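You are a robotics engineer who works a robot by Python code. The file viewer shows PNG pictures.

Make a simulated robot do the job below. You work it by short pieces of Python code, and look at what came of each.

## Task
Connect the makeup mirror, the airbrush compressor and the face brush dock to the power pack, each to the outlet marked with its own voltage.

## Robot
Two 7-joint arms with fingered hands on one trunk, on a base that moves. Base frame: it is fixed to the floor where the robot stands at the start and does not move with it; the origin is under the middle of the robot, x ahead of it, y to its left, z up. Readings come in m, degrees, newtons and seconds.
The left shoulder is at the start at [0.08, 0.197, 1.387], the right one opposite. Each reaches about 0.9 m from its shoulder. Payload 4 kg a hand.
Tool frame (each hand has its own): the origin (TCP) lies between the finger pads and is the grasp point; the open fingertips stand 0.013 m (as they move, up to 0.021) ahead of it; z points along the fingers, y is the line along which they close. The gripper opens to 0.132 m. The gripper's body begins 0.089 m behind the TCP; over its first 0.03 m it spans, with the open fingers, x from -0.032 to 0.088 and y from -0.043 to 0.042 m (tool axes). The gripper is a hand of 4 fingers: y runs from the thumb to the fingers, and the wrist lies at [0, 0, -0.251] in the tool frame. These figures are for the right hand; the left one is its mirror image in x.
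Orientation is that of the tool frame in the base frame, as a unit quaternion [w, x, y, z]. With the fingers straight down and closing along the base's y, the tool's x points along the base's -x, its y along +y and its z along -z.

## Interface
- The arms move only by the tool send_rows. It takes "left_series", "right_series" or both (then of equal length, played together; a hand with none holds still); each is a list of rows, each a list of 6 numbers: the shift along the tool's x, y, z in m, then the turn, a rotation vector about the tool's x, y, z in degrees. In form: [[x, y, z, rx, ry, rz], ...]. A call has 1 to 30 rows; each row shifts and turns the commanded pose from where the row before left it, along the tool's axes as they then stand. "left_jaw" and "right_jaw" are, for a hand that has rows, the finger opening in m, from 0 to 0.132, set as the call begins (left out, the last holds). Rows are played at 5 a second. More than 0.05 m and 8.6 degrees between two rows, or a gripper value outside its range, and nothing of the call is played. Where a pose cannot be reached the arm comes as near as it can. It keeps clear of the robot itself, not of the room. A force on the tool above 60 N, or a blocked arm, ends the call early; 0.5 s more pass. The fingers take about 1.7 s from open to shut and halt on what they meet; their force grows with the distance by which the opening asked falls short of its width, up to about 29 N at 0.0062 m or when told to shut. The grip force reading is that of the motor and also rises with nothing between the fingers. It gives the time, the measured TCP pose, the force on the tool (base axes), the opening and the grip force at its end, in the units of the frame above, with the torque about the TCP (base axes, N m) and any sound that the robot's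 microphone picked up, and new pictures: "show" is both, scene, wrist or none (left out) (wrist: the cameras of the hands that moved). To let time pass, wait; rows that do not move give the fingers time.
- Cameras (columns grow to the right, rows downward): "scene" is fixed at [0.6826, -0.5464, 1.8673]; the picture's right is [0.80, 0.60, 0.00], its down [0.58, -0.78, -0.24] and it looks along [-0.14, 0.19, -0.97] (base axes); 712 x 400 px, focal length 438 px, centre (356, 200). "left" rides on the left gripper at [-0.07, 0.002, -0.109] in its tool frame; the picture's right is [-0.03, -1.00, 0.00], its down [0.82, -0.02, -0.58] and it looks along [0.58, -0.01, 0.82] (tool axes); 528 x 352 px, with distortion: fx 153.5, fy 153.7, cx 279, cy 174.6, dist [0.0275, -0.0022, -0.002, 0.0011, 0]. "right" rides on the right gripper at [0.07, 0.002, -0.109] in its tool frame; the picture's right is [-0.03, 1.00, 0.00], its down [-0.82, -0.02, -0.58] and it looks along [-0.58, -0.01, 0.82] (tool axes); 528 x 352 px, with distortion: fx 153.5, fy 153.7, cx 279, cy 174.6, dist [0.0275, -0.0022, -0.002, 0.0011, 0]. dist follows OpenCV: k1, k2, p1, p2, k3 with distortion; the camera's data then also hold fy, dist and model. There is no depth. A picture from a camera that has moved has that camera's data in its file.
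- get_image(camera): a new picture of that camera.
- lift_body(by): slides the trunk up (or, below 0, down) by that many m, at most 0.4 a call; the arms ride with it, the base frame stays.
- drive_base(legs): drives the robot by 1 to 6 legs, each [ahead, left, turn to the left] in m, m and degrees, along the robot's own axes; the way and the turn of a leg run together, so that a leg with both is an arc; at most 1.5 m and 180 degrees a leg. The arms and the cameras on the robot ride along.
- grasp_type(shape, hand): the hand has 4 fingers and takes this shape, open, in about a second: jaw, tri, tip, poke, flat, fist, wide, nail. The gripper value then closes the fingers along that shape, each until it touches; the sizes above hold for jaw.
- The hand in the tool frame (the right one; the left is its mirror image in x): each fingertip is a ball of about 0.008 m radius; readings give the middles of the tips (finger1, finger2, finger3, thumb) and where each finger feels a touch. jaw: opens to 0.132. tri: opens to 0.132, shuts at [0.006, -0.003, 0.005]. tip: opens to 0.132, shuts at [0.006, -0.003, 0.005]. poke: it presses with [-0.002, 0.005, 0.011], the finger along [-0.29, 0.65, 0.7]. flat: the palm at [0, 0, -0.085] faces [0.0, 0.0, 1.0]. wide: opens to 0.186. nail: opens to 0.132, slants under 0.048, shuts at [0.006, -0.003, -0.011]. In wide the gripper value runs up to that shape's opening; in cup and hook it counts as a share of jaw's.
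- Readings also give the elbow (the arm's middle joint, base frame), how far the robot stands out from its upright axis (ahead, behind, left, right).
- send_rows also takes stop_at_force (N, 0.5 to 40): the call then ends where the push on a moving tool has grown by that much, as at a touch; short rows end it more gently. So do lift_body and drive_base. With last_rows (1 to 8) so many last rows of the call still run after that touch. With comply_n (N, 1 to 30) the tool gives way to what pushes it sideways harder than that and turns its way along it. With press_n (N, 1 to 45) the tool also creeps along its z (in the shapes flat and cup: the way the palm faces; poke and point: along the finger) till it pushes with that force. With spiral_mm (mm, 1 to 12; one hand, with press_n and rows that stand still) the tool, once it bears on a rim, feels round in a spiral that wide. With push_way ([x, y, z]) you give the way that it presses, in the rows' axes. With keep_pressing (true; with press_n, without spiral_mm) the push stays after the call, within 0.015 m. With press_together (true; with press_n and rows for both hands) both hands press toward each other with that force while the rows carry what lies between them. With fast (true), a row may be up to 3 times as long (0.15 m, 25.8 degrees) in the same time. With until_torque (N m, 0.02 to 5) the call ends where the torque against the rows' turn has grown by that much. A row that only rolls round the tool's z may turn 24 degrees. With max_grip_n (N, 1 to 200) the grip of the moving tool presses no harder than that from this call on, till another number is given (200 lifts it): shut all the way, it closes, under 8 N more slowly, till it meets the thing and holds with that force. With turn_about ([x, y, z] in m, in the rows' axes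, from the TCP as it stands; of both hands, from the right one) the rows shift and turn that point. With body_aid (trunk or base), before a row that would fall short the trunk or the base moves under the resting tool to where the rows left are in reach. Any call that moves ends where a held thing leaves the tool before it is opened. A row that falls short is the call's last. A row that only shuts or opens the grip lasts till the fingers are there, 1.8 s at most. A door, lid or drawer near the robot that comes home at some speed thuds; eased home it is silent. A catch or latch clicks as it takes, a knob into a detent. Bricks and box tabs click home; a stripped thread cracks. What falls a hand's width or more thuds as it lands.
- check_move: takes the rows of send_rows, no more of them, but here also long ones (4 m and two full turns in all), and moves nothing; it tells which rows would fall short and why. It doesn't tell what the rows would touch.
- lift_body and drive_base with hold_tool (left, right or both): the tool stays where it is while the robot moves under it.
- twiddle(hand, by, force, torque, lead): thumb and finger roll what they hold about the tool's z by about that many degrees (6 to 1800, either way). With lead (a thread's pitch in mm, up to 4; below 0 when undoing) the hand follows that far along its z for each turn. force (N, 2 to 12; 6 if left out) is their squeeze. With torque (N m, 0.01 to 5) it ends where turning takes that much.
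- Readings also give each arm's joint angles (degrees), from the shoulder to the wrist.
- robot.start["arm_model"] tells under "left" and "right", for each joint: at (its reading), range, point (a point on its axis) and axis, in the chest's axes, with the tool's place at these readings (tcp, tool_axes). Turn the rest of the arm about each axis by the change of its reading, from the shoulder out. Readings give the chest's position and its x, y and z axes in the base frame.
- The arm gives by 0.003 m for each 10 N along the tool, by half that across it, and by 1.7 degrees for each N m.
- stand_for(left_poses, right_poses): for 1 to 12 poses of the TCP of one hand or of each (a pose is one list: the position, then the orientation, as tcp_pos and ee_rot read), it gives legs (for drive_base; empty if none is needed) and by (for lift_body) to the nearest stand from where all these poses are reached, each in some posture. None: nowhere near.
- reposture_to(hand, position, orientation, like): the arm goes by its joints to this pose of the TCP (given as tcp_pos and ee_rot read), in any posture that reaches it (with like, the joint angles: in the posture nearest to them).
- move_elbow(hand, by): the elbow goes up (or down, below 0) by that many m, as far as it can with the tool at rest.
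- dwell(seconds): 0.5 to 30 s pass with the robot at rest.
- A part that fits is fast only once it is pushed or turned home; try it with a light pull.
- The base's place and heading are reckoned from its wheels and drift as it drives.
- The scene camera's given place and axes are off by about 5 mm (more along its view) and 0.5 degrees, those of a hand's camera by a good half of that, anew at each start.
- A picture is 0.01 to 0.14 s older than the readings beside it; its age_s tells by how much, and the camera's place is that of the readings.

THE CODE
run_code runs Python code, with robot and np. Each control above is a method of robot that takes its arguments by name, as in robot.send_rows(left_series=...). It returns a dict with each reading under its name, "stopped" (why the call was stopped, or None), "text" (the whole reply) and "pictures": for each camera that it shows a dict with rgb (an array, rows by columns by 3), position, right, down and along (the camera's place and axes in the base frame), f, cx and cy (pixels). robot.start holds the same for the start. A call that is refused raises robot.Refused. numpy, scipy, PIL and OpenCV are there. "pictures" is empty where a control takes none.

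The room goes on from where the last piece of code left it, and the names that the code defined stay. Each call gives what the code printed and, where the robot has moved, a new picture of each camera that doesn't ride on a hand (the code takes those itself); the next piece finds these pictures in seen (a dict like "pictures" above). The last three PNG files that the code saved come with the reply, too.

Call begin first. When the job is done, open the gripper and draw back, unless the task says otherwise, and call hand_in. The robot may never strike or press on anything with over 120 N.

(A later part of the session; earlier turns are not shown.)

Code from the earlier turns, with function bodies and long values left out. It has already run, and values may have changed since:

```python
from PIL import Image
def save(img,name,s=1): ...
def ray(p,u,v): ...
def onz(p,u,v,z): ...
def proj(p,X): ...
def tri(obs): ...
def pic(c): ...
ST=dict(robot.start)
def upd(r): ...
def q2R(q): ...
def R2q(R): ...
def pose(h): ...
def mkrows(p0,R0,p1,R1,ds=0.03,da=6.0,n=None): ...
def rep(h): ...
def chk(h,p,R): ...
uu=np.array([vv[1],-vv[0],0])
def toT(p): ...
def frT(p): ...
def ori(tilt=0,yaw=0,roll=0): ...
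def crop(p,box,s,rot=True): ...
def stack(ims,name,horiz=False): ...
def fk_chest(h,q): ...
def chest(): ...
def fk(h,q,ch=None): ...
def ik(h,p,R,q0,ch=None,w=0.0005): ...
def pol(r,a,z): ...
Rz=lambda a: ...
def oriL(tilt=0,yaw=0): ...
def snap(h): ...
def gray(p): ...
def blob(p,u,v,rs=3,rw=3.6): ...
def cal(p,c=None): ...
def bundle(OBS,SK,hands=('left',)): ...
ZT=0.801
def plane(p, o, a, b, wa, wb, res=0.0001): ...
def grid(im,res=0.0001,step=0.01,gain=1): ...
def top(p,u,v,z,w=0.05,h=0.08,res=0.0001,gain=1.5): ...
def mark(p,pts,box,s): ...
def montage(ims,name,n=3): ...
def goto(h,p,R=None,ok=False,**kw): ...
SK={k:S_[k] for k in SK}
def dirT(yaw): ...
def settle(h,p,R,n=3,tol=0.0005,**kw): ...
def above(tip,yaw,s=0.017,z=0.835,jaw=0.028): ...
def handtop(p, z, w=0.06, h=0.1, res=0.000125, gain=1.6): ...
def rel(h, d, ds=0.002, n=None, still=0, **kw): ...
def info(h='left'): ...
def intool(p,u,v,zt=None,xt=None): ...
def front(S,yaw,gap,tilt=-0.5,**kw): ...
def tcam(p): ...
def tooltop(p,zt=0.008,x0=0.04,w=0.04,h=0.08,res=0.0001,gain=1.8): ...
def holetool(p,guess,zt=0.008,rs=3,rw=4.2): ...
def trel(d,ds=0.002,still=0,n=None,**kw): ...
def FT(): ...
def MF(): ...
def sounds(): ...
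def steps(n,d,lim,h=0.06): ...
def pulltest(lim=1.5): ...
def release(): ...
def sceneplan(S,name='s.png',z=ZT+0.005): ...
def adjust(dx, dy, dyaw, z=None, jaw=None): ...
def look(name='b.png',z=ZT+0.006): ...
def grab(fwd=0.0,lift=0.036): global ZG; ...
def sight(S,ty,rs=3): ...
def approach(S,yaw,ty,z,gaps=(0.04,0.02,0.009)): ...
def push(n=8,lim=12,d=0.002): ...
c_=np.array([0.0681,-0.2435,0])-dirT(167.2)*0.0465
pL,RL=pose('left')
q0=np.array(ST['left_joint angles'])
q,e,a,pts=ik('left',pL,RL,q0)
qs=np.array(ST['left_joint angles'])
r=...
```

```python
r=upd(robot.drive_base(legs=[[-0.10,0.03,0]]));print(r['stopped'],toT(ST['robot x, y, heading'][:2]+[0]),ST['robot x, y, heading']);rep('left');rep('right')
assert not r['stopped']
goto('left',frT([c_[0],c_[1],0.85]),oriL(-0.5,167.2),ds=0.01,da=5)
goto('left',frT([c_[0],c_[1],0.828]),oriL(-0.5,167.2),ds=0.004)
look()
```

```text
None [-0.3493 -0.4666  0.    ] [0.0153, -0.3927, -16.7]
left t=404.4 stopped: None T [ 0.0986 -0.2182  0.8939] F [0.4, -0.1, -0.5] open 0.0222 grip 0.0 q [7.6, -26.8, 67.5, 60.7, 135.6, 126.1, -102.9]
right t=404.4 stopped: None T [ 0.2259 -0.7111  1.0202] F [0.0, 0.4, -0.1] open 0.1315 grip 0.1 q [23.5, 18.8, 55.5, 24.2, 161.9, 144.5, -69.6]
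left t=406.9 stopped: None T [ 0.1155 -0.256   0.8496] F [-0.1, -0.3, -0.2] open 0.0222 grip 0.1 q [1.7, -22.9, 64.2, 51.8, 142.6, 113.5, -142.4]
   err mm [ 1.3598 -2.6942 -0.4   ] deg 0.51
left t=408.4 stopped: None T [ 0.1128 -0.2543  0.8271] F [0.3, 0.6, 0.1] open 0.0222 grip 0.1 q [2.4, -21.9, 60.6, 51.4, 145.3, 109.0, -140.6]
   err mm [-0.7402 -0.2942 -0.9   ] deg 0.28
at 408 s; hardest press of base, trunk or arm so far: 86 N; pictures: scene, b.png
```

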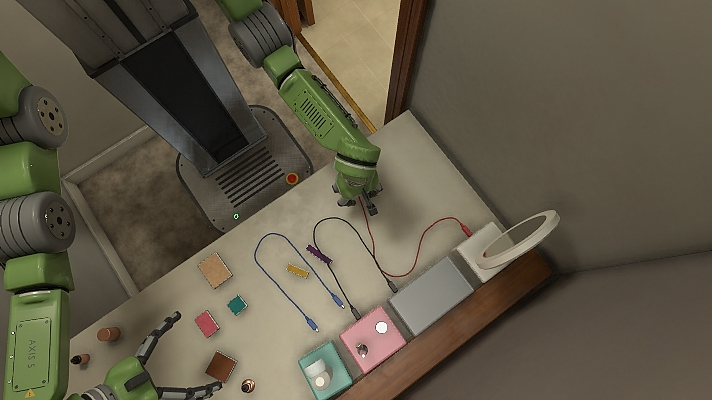

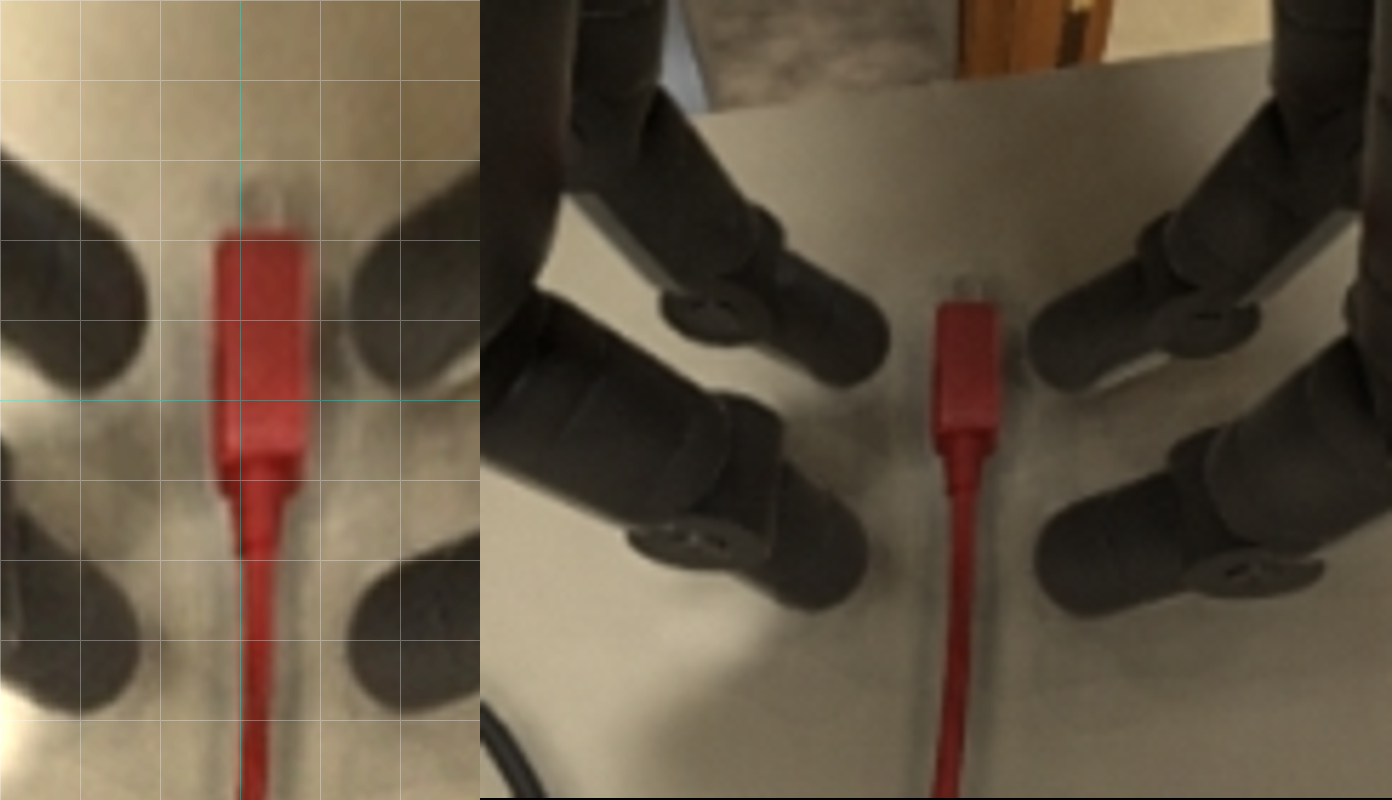

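```python
trel([0.0022,0.0016,0.002],still=3)
look()
grab(0.0,lift=0.04)
```

```text
left t=413.6 stopped: stopped in row 14 (left hand): the force on the tool changed by as much as was asked; the commanded pose now lies on the row's line, as far along as the tool got T [ 0.1117 -0.2507  0.8149] F [0.5, 0.9, 0.4] open 0.0226 grip 0.1 q [2.7, -21.1, 58.7, 50.9, 146.4, 106.7, -139.8]
   tips [[-0.018, 0.0184, 0.0046], [0.0184, 0.0193, 0.0042], [0.0182, -0.0191, 0.0043], [-0.0176, -0.0189, 0.0051]] M [0.0, -0.02, 0.02]
left t=417.2 stopped: None T [ 0.1104 -0.2509  0.8147] F [0.1, 1.1, 1.3] open 0.0 grip 29.4 q [2.7, -21.3, 58.8, 51.1, 146.4, 106.7, -139.8]
   tips [[-0.0171, 0.0066, 0.0067], [0.0176, 0.0099, 0.0037], [0.0182, -0.0101, 0.004], [-0.0181, -0.0007, 0.004]] M [0.0, -0.04, 0.01]
   left_touch: [-, [0.0183, 0.0057, 0.0049], [0.0184, -0.0061, 0.0043], -]
[-0.2011  0.4399  1.42  ]
left t=420.7 stopped: None T [ 0.1104 -0.2502  0.8538] F [0.3, -1.0, 0.1] open 0.0 grip 28.7 q [2.7, -24.7, 65.2, 53.4, 142.5, 114.3, -143.6]
   tips [[-0.0171, 0.0066, 0.0067], [0.0176, 0.0099, 0.0037], [0.0182, -0.0101, 0.004], [-0.0187, 0.0, 0.0041]] M [-0.01, -0.04, -0.02]
   left_touch: [-, [0.0187, 0.006, 0.0041], [0.0183, -0.0055, 0.0042], -]
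at 422 s; hardest press of base, trunk or arm so far: 86 N; pictures: scene, b.png, a.png
```

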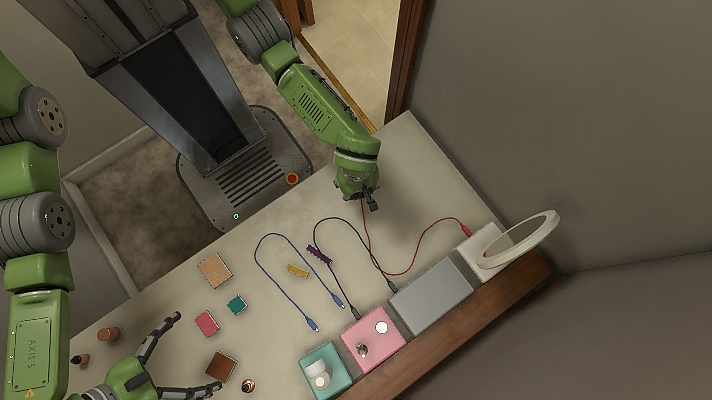

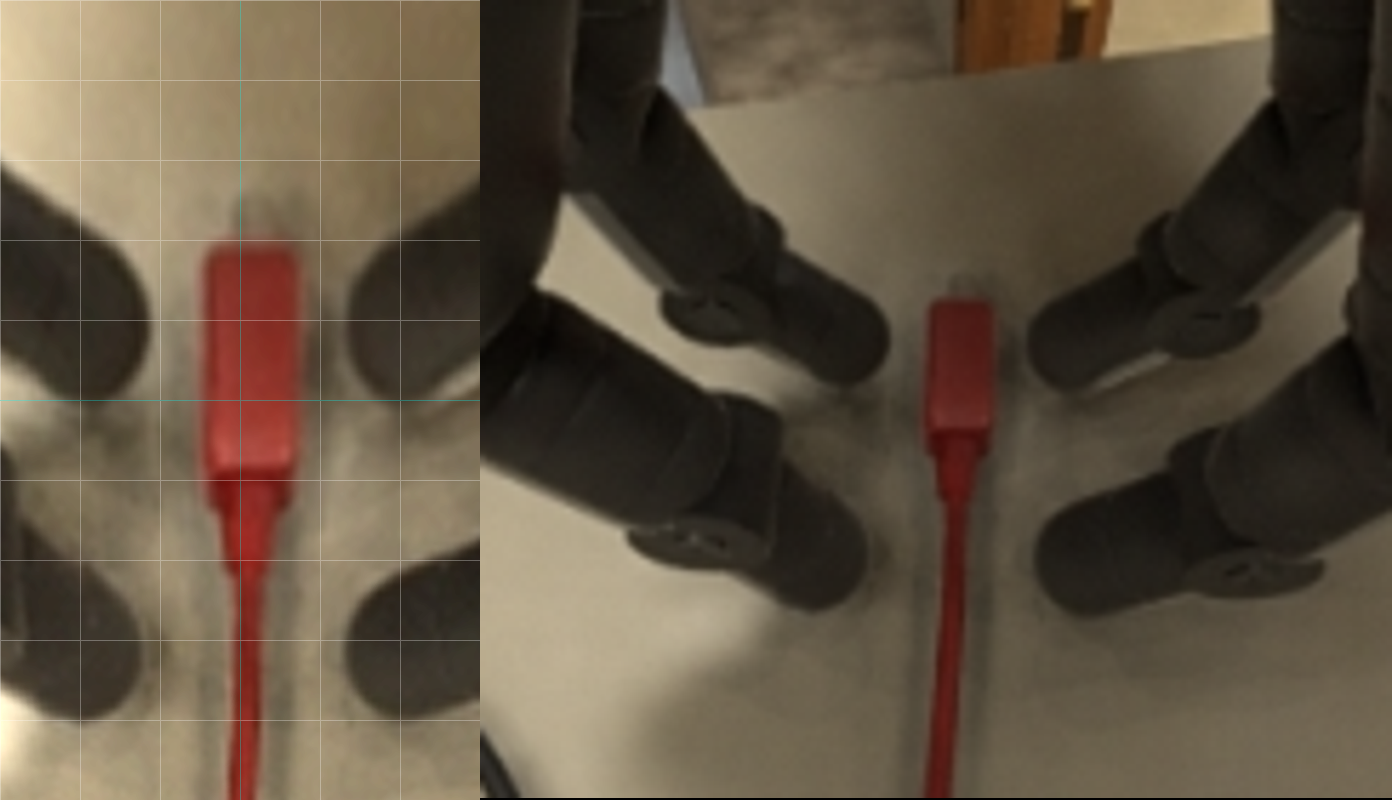

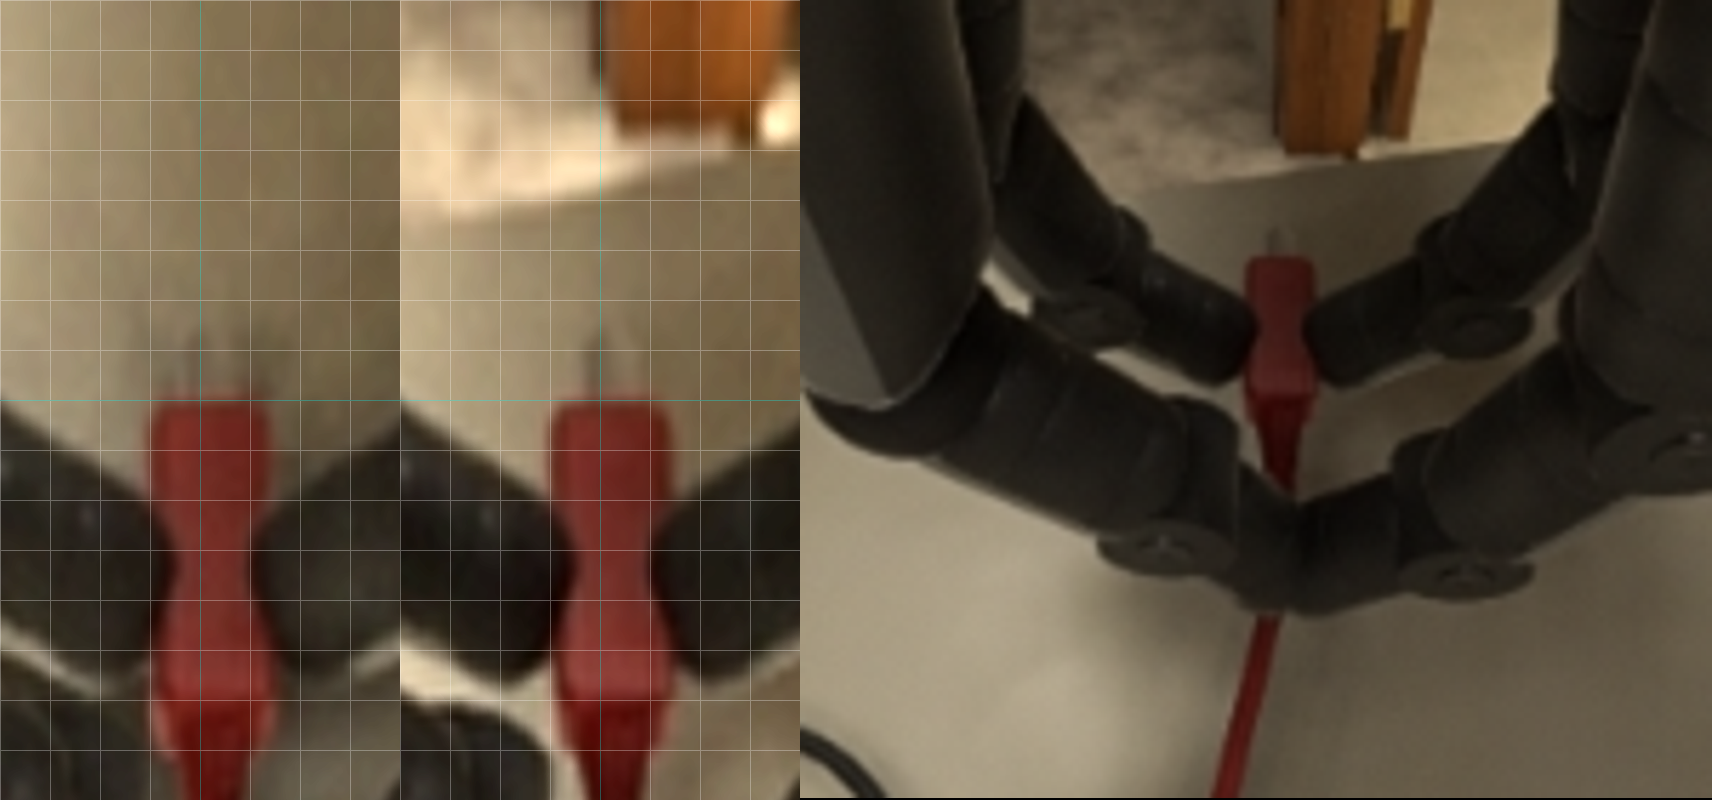

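```python
goto('left',frT([0.055,-0.265,0.86]),oriL(-0.5,-150),ds=0.008,da=4)
goto('left',frT([0.05,-0.28,0.86]),oriL(-0.5,-90),ds=0.008,da=4)
goto('left',frT([0.09,-0.275,0.86]),oriL(-0.5,-30),ds=0.008,da=4)
goto('left',frT([0.13,-0.25,0.86]),oriL(-0.5,0),ds=0.008,da=4)
r=upd(robot.drive_base(legs=[[0.10,-0.03,0]]));print(r['stopped'],toT(ST['robot x, y, heading'][:2]+[0]),ST['robot x, y, heading']);info();rep('right')
p=snap('left');stack([tooltop(p),crop(p,(100,0,460,280),2.85)],'a.png',True);sceneplan(pic('scene'))
```

```text
left t=426.9 stopped: None T [ 0.0544 -0.2645  0.8596] F [-0.4, -0.5, -0.3] open 0.0 grip 28.9 q [0.2, -36.9, 64.3, 68.2, 140.7, 116.4, -99.9]
   err mm [-0.4267  0.6691 -0.4   ] deg 0.44
left t=430.6 stopped: None T [ 0.0495 -0.2812  0.859 ] F [0.6, -0.8, 0.6] open 0.0 grip 29.3 q [-2.7, -33.0, 56.3, 74.8, 137.8, 121.3, -39.6]
   err mm [-0.8601 -1.0196 -1.    ] deg 0.14
left t=434.5 stopped: None T [ 0.0925 -0.274   0.8608] F [0.3, 0.9, 0.3] open 0.0 grip 29.1 q [-1.1, -19.9, 46.9, 73.4, 135.7, 125.5, 16.9]
   err mm [2.6805 0.2011 0.8   ] deg 0.56
left t=437.0 stopped: None T [ 0.1283 -0.2508  0.86  ] F [-0.9, 0.1, 0.2] open 0.0 grip 29.0 q [2.3, -10.0, 41.3, 67.9, 136.7, 124.0, 43.5]
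   err mm [-1.8741 -0.2586  0.    ] deg 0.34
None [-0.2442 -0.4978  0.    ] [0.1062, -0.454, -17.0]
left t=439.3 stopped: None T [ 0.2309 -0.2791  0.861 ] F [-0.5, -0.4, 0.7] open 0.0 grip 29.0 q [2.4, -10.4, 41.3, 68.4, 136.9, 123.7, 43.6]
   tips [[-0.0171, 0.0066, 0.0067], [0.0176, 0.0099, 0.0037], [0.0182, -0.0101, 0.004], [-0.0187, 0.0, 0.0041]] M [0.0, 0.0, -0.01]
   left_touch: [-, [0.0177, 0.0062, 0.0036], [0.0176, -0.0052, 0.0044], -]
right t=439.3 stopped: None T [ 0.3327 -0.7401  1.0174] F [0.0, 0.3, 0.5] open 0.1315 grip 0.1 q [23.5, 18.4, 54.1, 24.0, 163.9, 141.3, -68.6]
at 439 s; hardest press of base, trunk or arm so far: 86 N; pictures: scene, a.png, s.png
```

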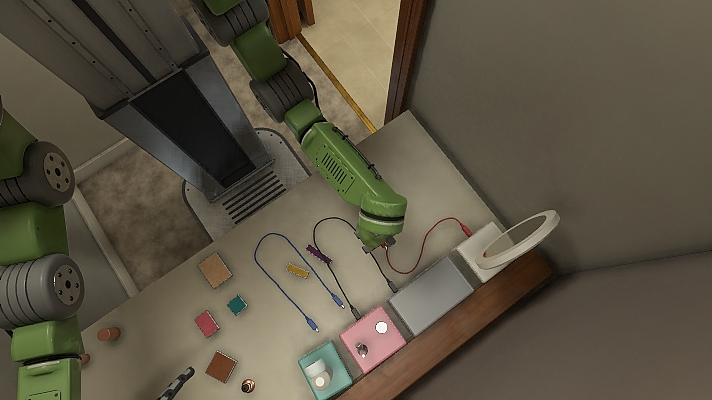

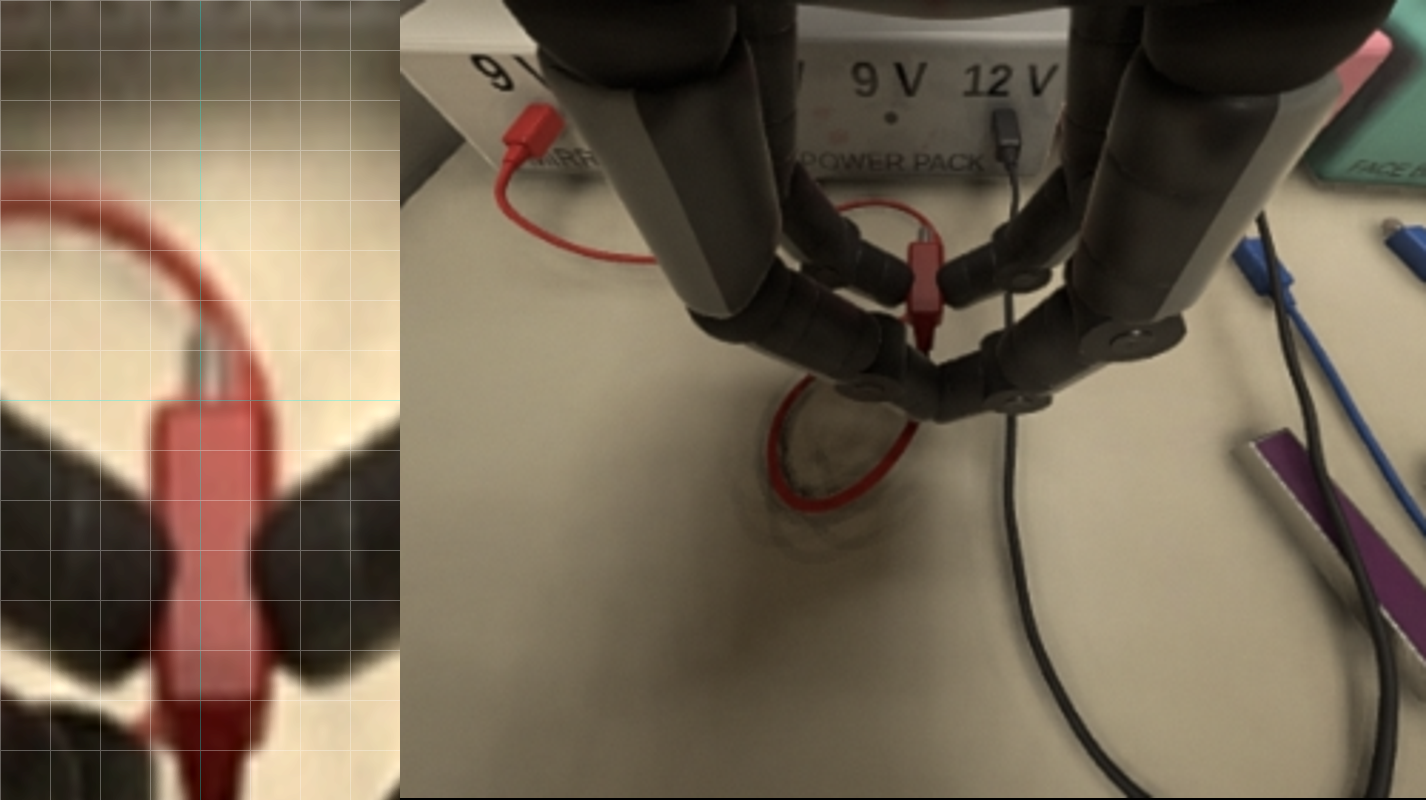

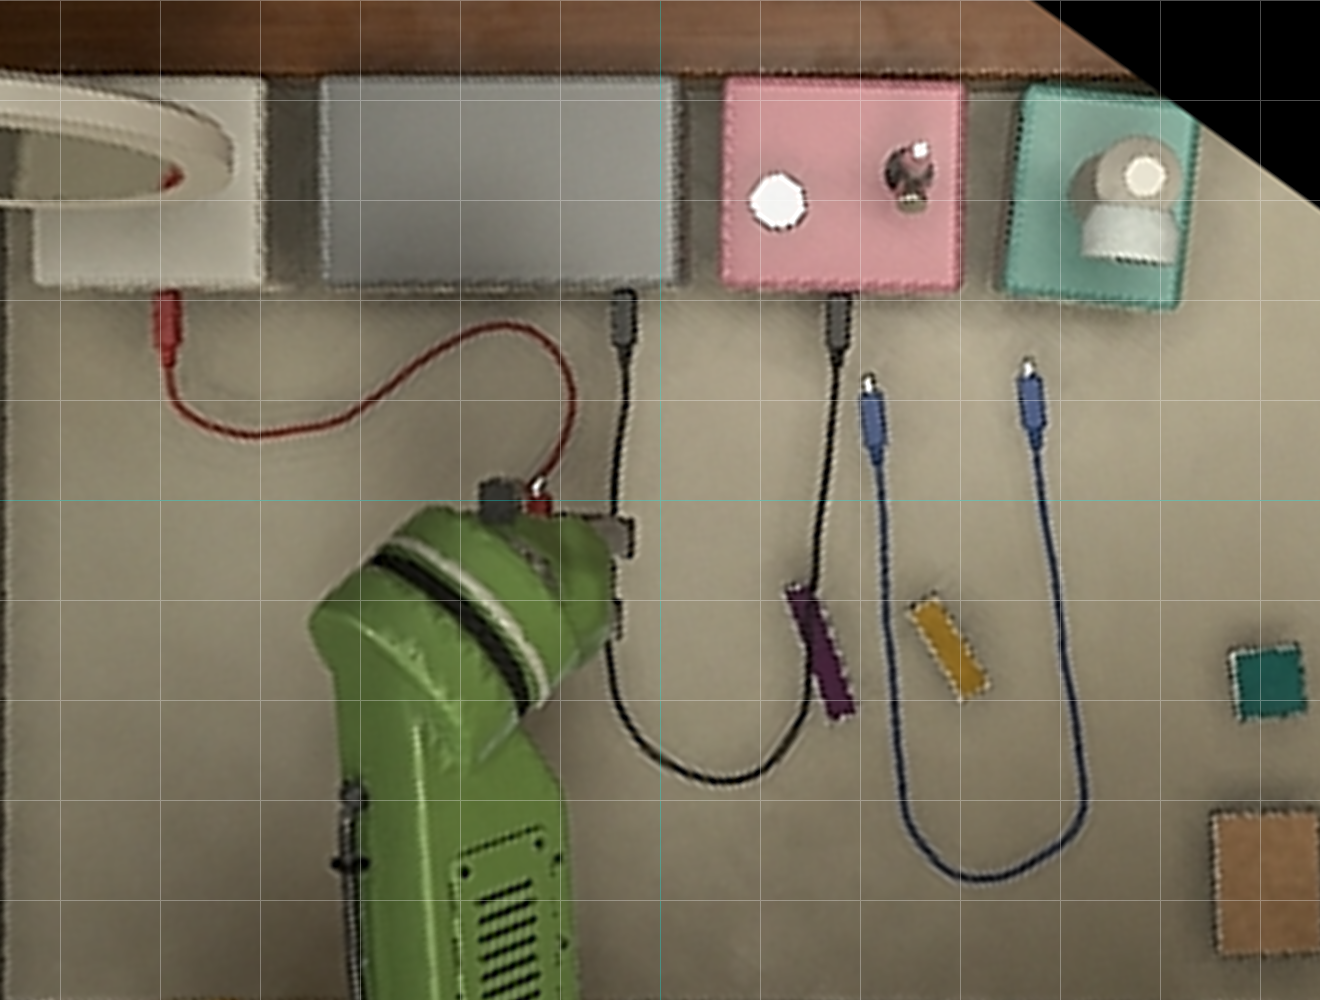

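```python
S_,hT=approach(frT([0.360,-0.2645,0.8430]),-0.5,0.0009,0.8505,gaps=(0.05,0.03,0.013))
```

```text
left t=442.9 stopped: None T [ 0.2673 -0.2611  0.8504] F [-0.1, -1.1, 0.3] open 0.0 grip 28.8 q [4.4, -0.2, 35.8, 60.4, 139.8, 118.8, 44.4]
   err [-0.3106  1.6731 -0.1   ] [ 0.0419 -0.0298  0.1113]
tcp [ 0.2673 -0.2611  0.8504] hole in tool [0.0927 0.0009 0.008 ] -> [ 0.3599 -0.2626  0.8416] lateral err mm -0.03
left t=446.6 stopped: None T [ 0.2869 -0.261   0.8505] F [-0.2, 0.3, 0.3] open 0.0 grip 28.8 q [4.0, 5.1, 33.3, 56.3, 140.5, 117.2, 45.7]
   err [-0.6169  0.0371  0.    ] [0.1056 0.3273 0.3375]
tcp [ 0.2869 -0.261   0.8505] hole in tool [0.075  0.0007 0.008 ] -> [ 0.3617 -0.2619  0.8414] lateral err mm -0.25
left t=449.6 stopped: None T [ 0.3044 -0.2603  0.8502] F [-0.4, 0.4, 0.2] open 0.0 grip 28.7 q [4.2, 9.8, 30.6, 53.0, 142.0, 115.0, 46.7]
   err [-1.8284  0.1743 -0.3   ] [-0.0709 -0.0466  0.225 ]
tcp [ 0.3044 -0.2603  0.8502] hole in tool [0.0557 0.0024 0.008 ] -> [ 0.3601 -0.2631  0.8418] lateral err mm 1.55
at 450 s; hardest press of base, trunk or arm so far: 86 N; pictures: scene, a.png
```

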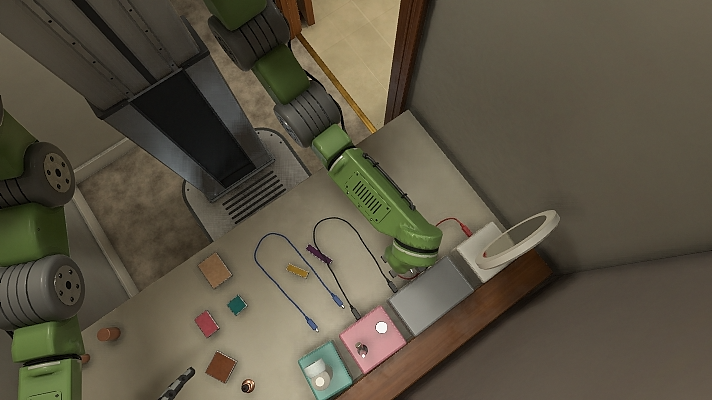

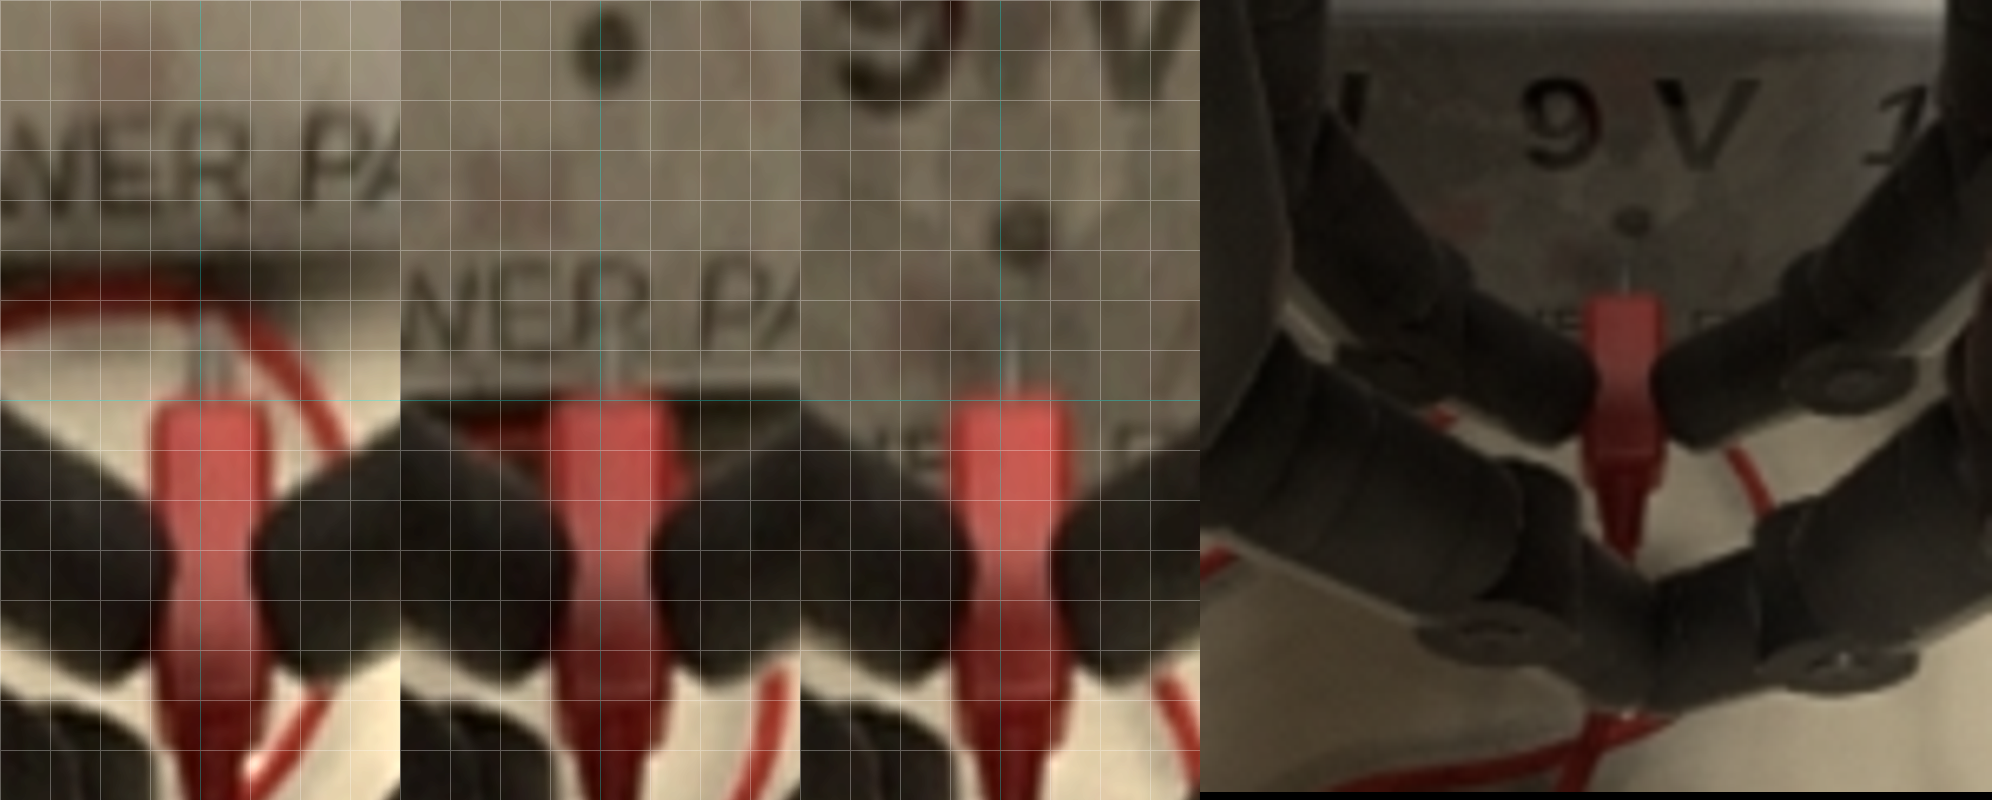

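```python
trel([0.004,0.0012,0],ds=0.001,still=3);f,hT=sight(frT([0.3605,-0.2626,0.8416]),0.0011,rs=2);a=tooltop(f,h=0.06,w=0.03)
trel([0.001,float(np.clip(hT[1]-0.0011,-0.0007,0.0007)),0],still=3)
steps(5,[0.0018,0,0],1.5);stack([a,Image.open('a.png')],'a.png',True)
```

```text
tcp [ 0.3099 -0.2616  0.848 ] hole in tool [0.0527 0.0016 0.008 ] -> [ 0.3625 -0.2634  0.8395] lateral err mm 0.47
[ 0.3098 -0.2622  0.8496] [-0.036   0.1145 -0.11  ] [-0.01, -0.02, 0.01] [] None
[ 0.3125 -0.2624  0.8497] [-0.4026 -0.0531  0.23  ] [-0.01, 0.01, -0.01] [] None
[ 0.315  -0.2624  0.8498] [-0.1897  0.0033  0.02  ] [0.01, 0.02, 0.03] [] None
[ 0.3172 -0.261   0.8508] [-0.1834  0.1835  0.01  ] [0.03, 0.06, 0.0] [] None
[ 0.3182 -0.262   0.8492] [-1.685  -0.1416  0.05  ] [0.04, 0.08, 0.02] [] None
at 460 s; hardest press of base, trunk or arm so far: 86 N; pictures: scene, a.png
```

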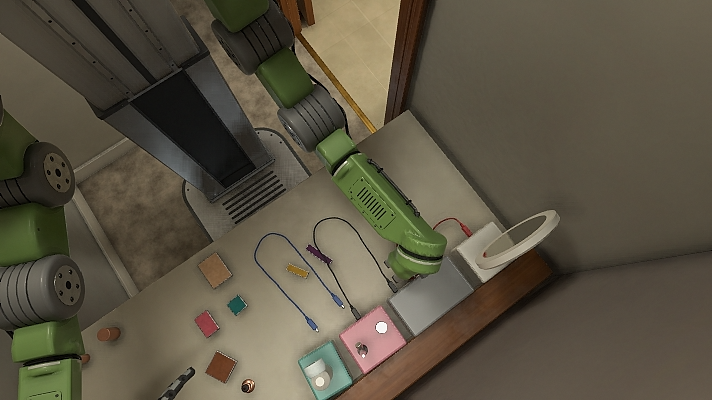

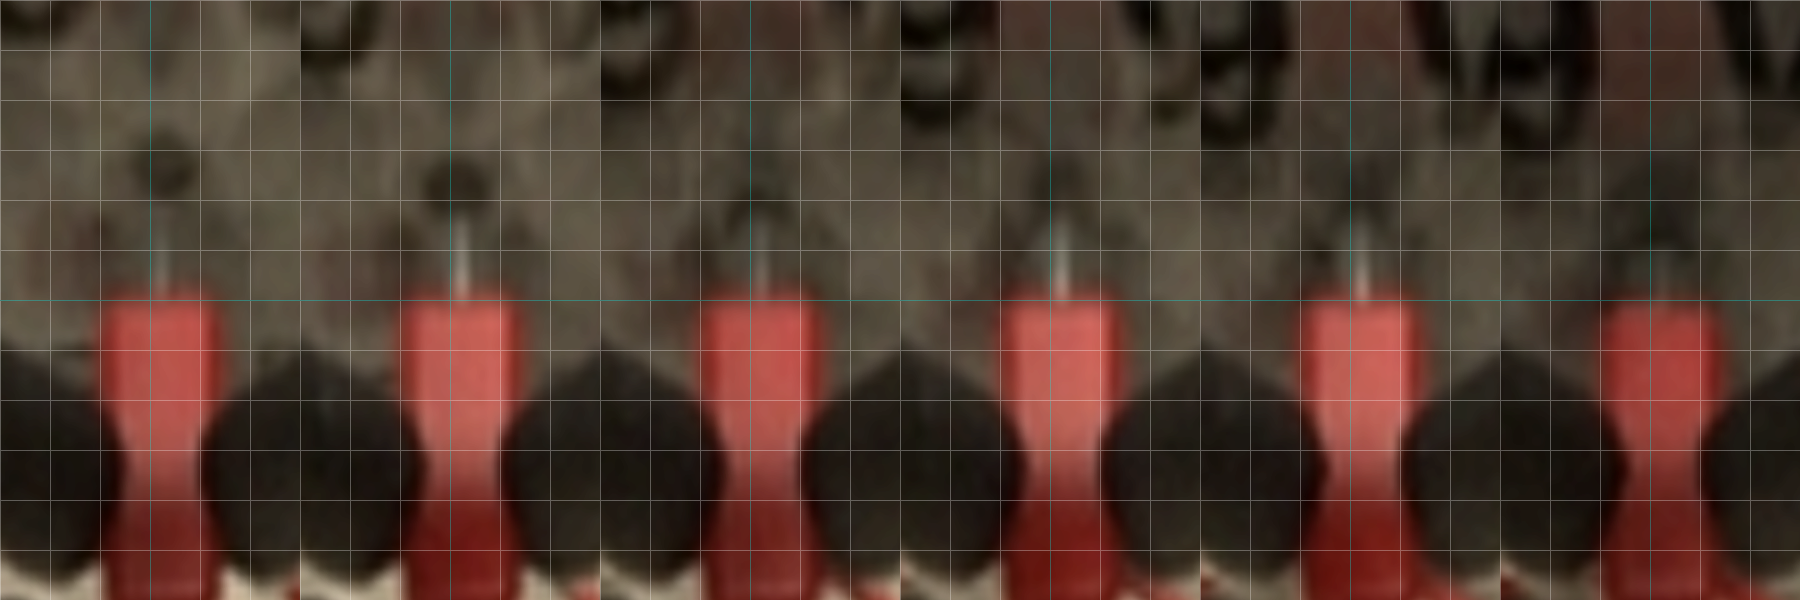

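```python
push(2,lim=6)
```

```text
[ 0.3184 -0.2601  0.8487] [-3.7563 -0.1216  0.2   ] [0.02, 0.08, 0.0] [] None
[ 0.3215 -0.2613  0.8487] [-5.6116  0.6791 -0.13  ] [0.04, 0.03, 0.02] [] None
at 463 s; hardest press of base, trunk or arm so far: 86 N; pictures: scene, a.png
```

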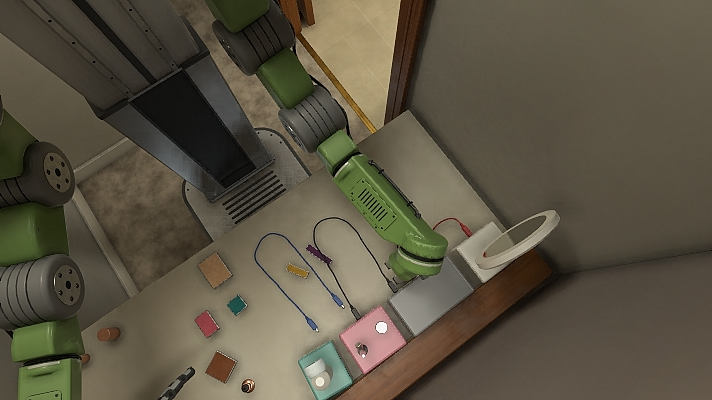

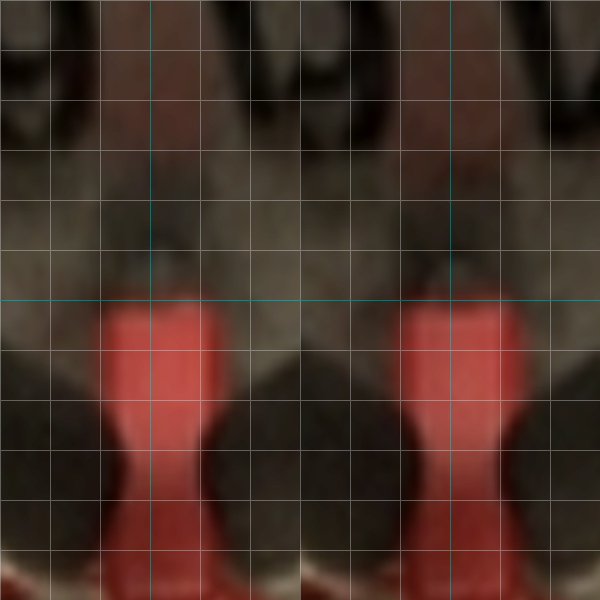

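```python
push(6,lim=12.5)
```

```text
[ 0.3204 -0.2617  0.85  ] [-7.0056  0.1782  0.09  ] [0.02, 0.11, -0.01] [] None
[ 0.3237 -0.2627  0.848 ] [-10.2935   1.1681   0.04  ] [0.03, 0.07, 0.03] [] None
[ 0.3256 -0.262   0.85  ] [-7.8769  1.1832 -0.43  ] [0.04, 0.08, 0.06] ['heard: snap'] None
[ 0.3263 -0.2628  0.8495] [-10.2055   0.9546   1.76  ] [0.06, 0.02, -0.01] [] None
at 469 s; hardest press of base, trunk or arm so far: 86 N; pictures: scene, a.png
```

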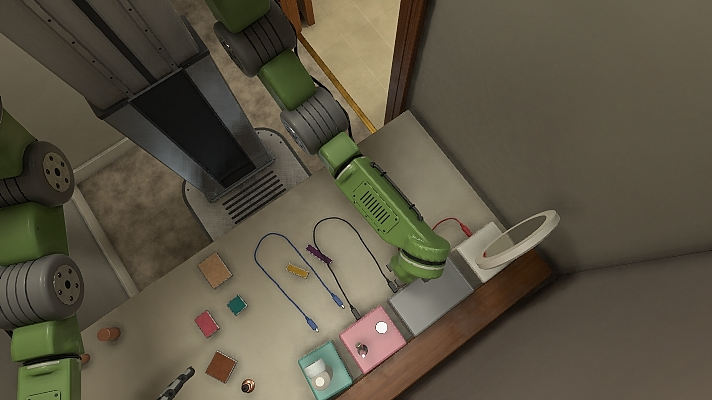

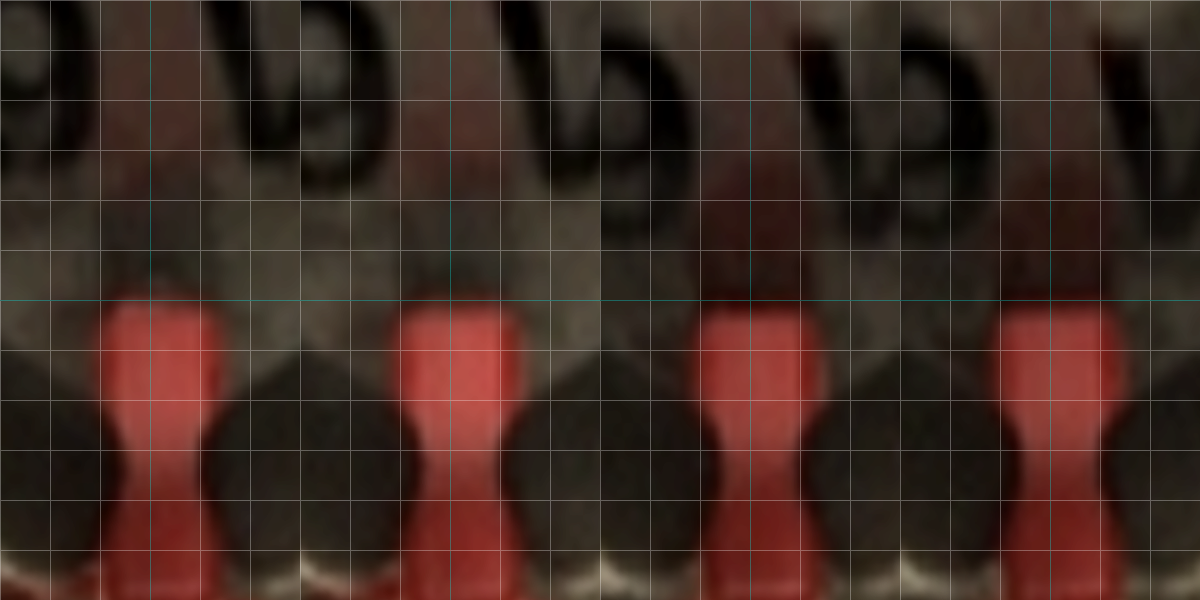

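```python
push(1,d=0.0012);pulltest();Image.open('a.png').save('c.png')
release()
goto('left',frT([0.25,-0.36,0.89]),oriL(5,0),ds=0.015)
goto('left',frT([0.26,-0.53,0.875]),oriL(10,0),ds=0.015,jaw=0.06)
p=snap('left');stack([top(p,0.295,-0.52,ZT+0.006,w=0.06,res=0.000125),crop(p,(100,40,460,280),2.66)],'b.png',True)
u_,v_=blob(p,*proj(cal(p),SK['F'])[0],3,4.2);print(toT(onz(cal(p),u_,v_,0.843)))
```

```text
[ 0.3267 -0.2625  0.8498] [-13.9305  -0.8343   2.16  ] [0.02, 0.07, -0.01] [] None
[ 0.3264 -0.2626  0.8498] [-9.4012 -0.6375  1.84  ] []
[ 0.3262 -0.2625  0.85  ] [-6.1165 -0.7165  0.08  ] []
[ 0.3273 -0.2623  0.8498] [-2.9956 -0.2075  0.16  ] []
[ 0.3268 -0.2622  0.8498] [ 1.9309 -0.2738  0.1   ] []
[ 0.6487 -0.163  -0.39  ] [] 0.0261
None [-0.3271 -0.6269  0.8   ] []
None [-0.3626 -0.8477 -0.4   ] []
left t=483.3 stopped: None T [ 0.2501 -0.3604  0.891 ] F [0.5, -0.4, -0.6] open 0.0261 grip 0.0 q [-9.6, -9.2, 40.6, 73.1, 136.1, 123.5, 55.8]
   err mm [-0.0813 -0.4452  1.    ] deg 0.22
left t=486.3 stopped: None T [ 0.2613 -0.529   0.8723] F [0.7, -0.3, -0.5] open 0.059 grip 0.0 q [-31.6, 4.7, 29.3, 66.0, 138.9, 111.3, 84.6]
   err mm [ 1.5389  0.5346 -2.7   ] deg 0.40
[ 0.3571 -0.5405  0.843 ]
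at 486 s; hardest press of base, trunk or arm so far: 86 N; pictures: scene, c.png, a.png, b.png
```

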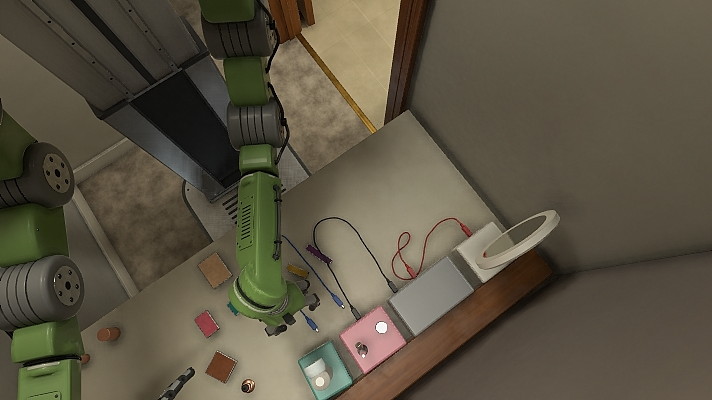

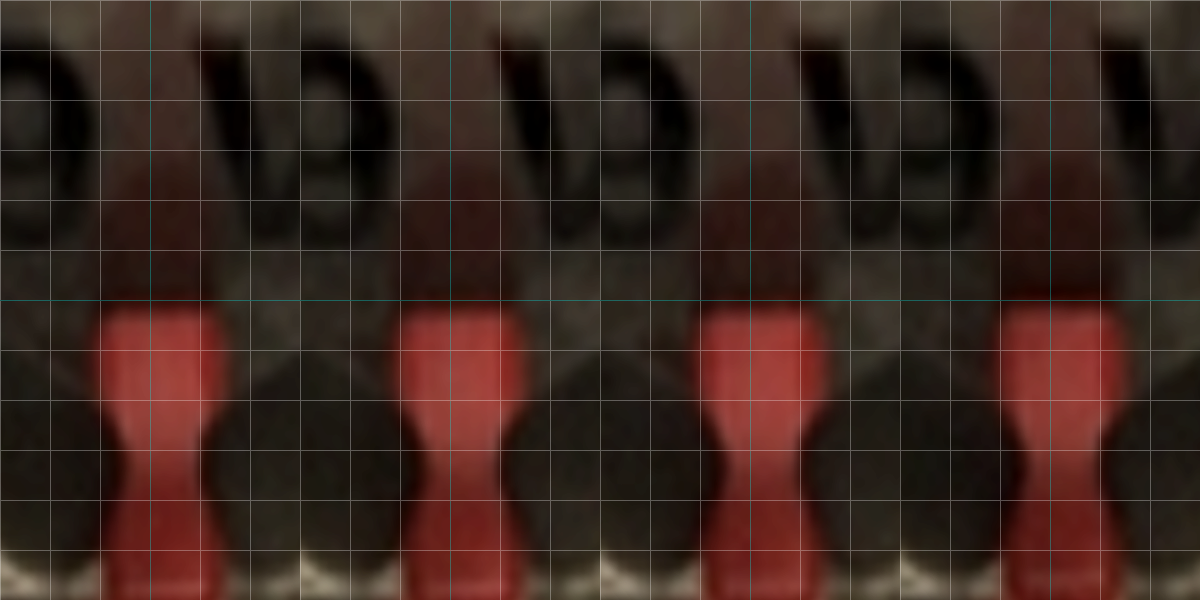

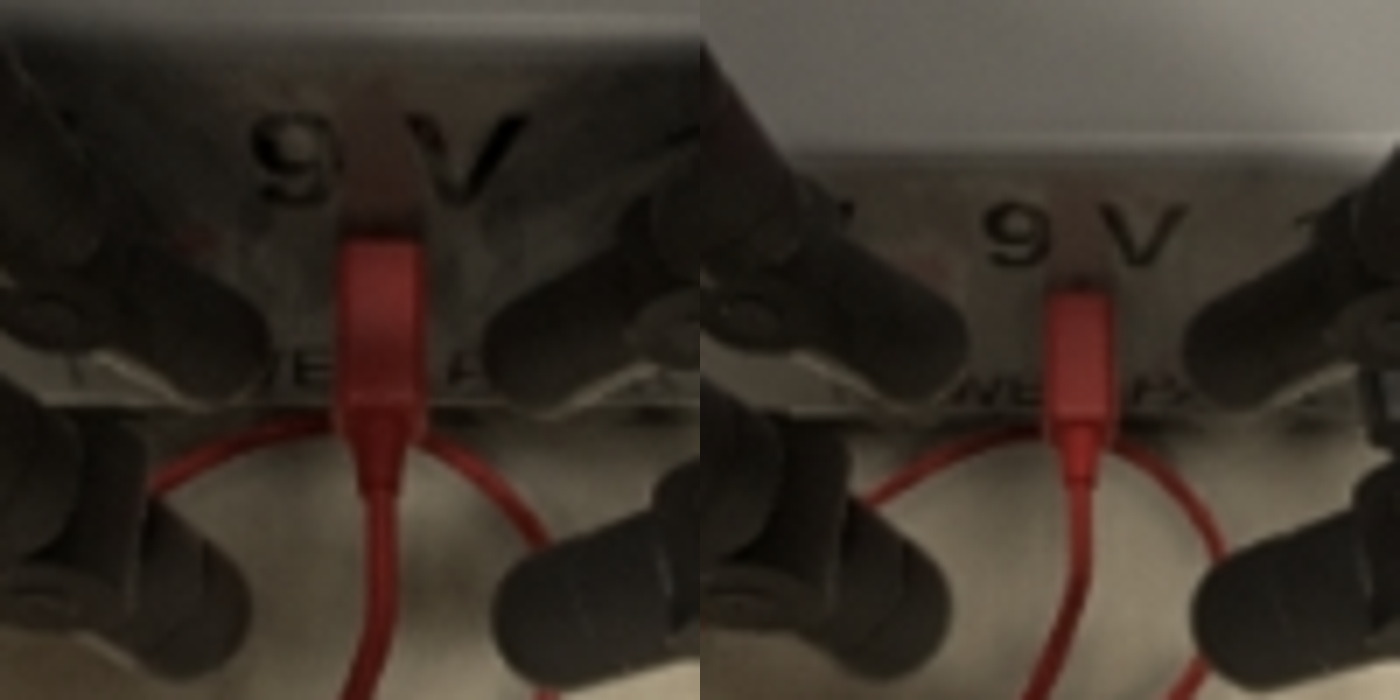

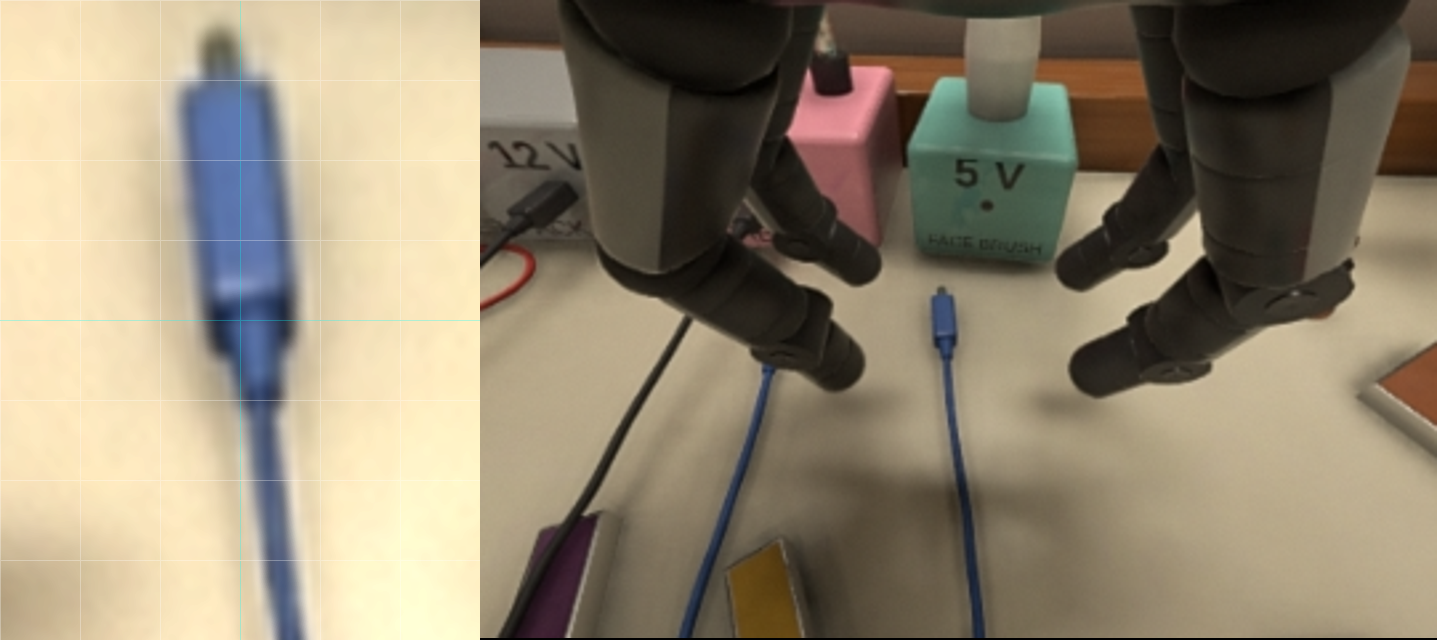

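```python
goto('left',frT([0.29,-0.541,0.85]),oriL(15,0),ds=0.01,jaw=0.03)
goto('left',frT([0.312,-0.541,0.840]),oriL(15,0),ds=0.005)
a=crop(snap('right'),(200,120,330,240),5)
for i in range(9):
    r=rel('left',0.003*uu,ds=0.001,still=3);print(toT(pose('left')[0]),MF(),sounds())
    if MF()[0]<-8.5: break
b=crop(snap('right'),(200,120,330,240),5)
goto('left',frT([0.29,-0.535,0.85]),oriL(15,0),ds=0.005)
goto('left',frT([0.24,-0.52,0.86]),oriL(5,0),ds=0.01)
stack([a,b],'a.png',True);sceneplan(pic('scene'))
```

```text
left t=487.7 stopped: None T [ 0.2896 -0.5431  0.8516] F [0.4, 0.9, -0.1] open 0.0295 grip 0.0 q [-32.7, 9.6, 23.2, 62.3, 141.7, 98.6, 92.1]
   err mm [-0.9841 -1.8783  1.6   ] deg 0.19
left t=489.3 stopped: None T [ 0.3125 -0.5396  0.8402] F [-0.1, 0.4, -0.3] open 0.0294 grip 0.0 q [-30.9, 15.0, 19.8, 57.0, 144.0, 94.1, 92.6]
   err mm [0.9277 1.2166 0.2   ] deg 0.15
[ 0.3143 -0.5398  0.8388] [ 0.0905 -0.2546  0.38  ] []
[ 0.3177 -0.5389  0.8388] [-0.121  -0.0485  0.44  ] []
[ 0.321  -0.539   0.8392] [ 0.3827 -0.1837  0.07  ] []
[ 0.3243 -0.5391  0.8393] [0.2303 0.3344 0.14  ] []
[ 0.3278 -0.5381  0.8391] [ 0.1322  0.1464 -0.42  ] []
[ 0.3295 -0.5397  0.8406] [-1.4021  0.4923 -0.01  ] []
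[ 0.332  -0.5394  0.8406] [-4.2346  0.1998  0.33  ] []
[ 0.3331 -0.5401  0.8409] [-5.2547 -0.9907  0.66  ] []
[ 0.3363 -0.5412  0.8394] [-7.4554 -1.6927  0.63  ] []
left t=506.2 stopped: None T [ 0.2918 -0.5337  0.8507] F [-0.1, 0.1, 0.2] open 0.03 grip 0.0 q [-31.6, 9.4, 23.2, 62.5, 141.8, 98.7, 91.3]
   err mm [2.1173 0.6976 0.7   ] deg 0.41
left t=507.7 stopped: None T [ 0.2413 -0.5193  0.8593] F [-0.8, -0.1, 0.3] open 0.03 grip 0.1 q [-30.5, 3.7, 29.2, 65.6, 139.6, 114.8, 81.8]
   err mm [ 1.4215  0.2991 -0.7   ] deg 0.45
at 508 s; hardest press of base, trunk or arm so far: 86 N; pictures: scene, a.png, s.png
```

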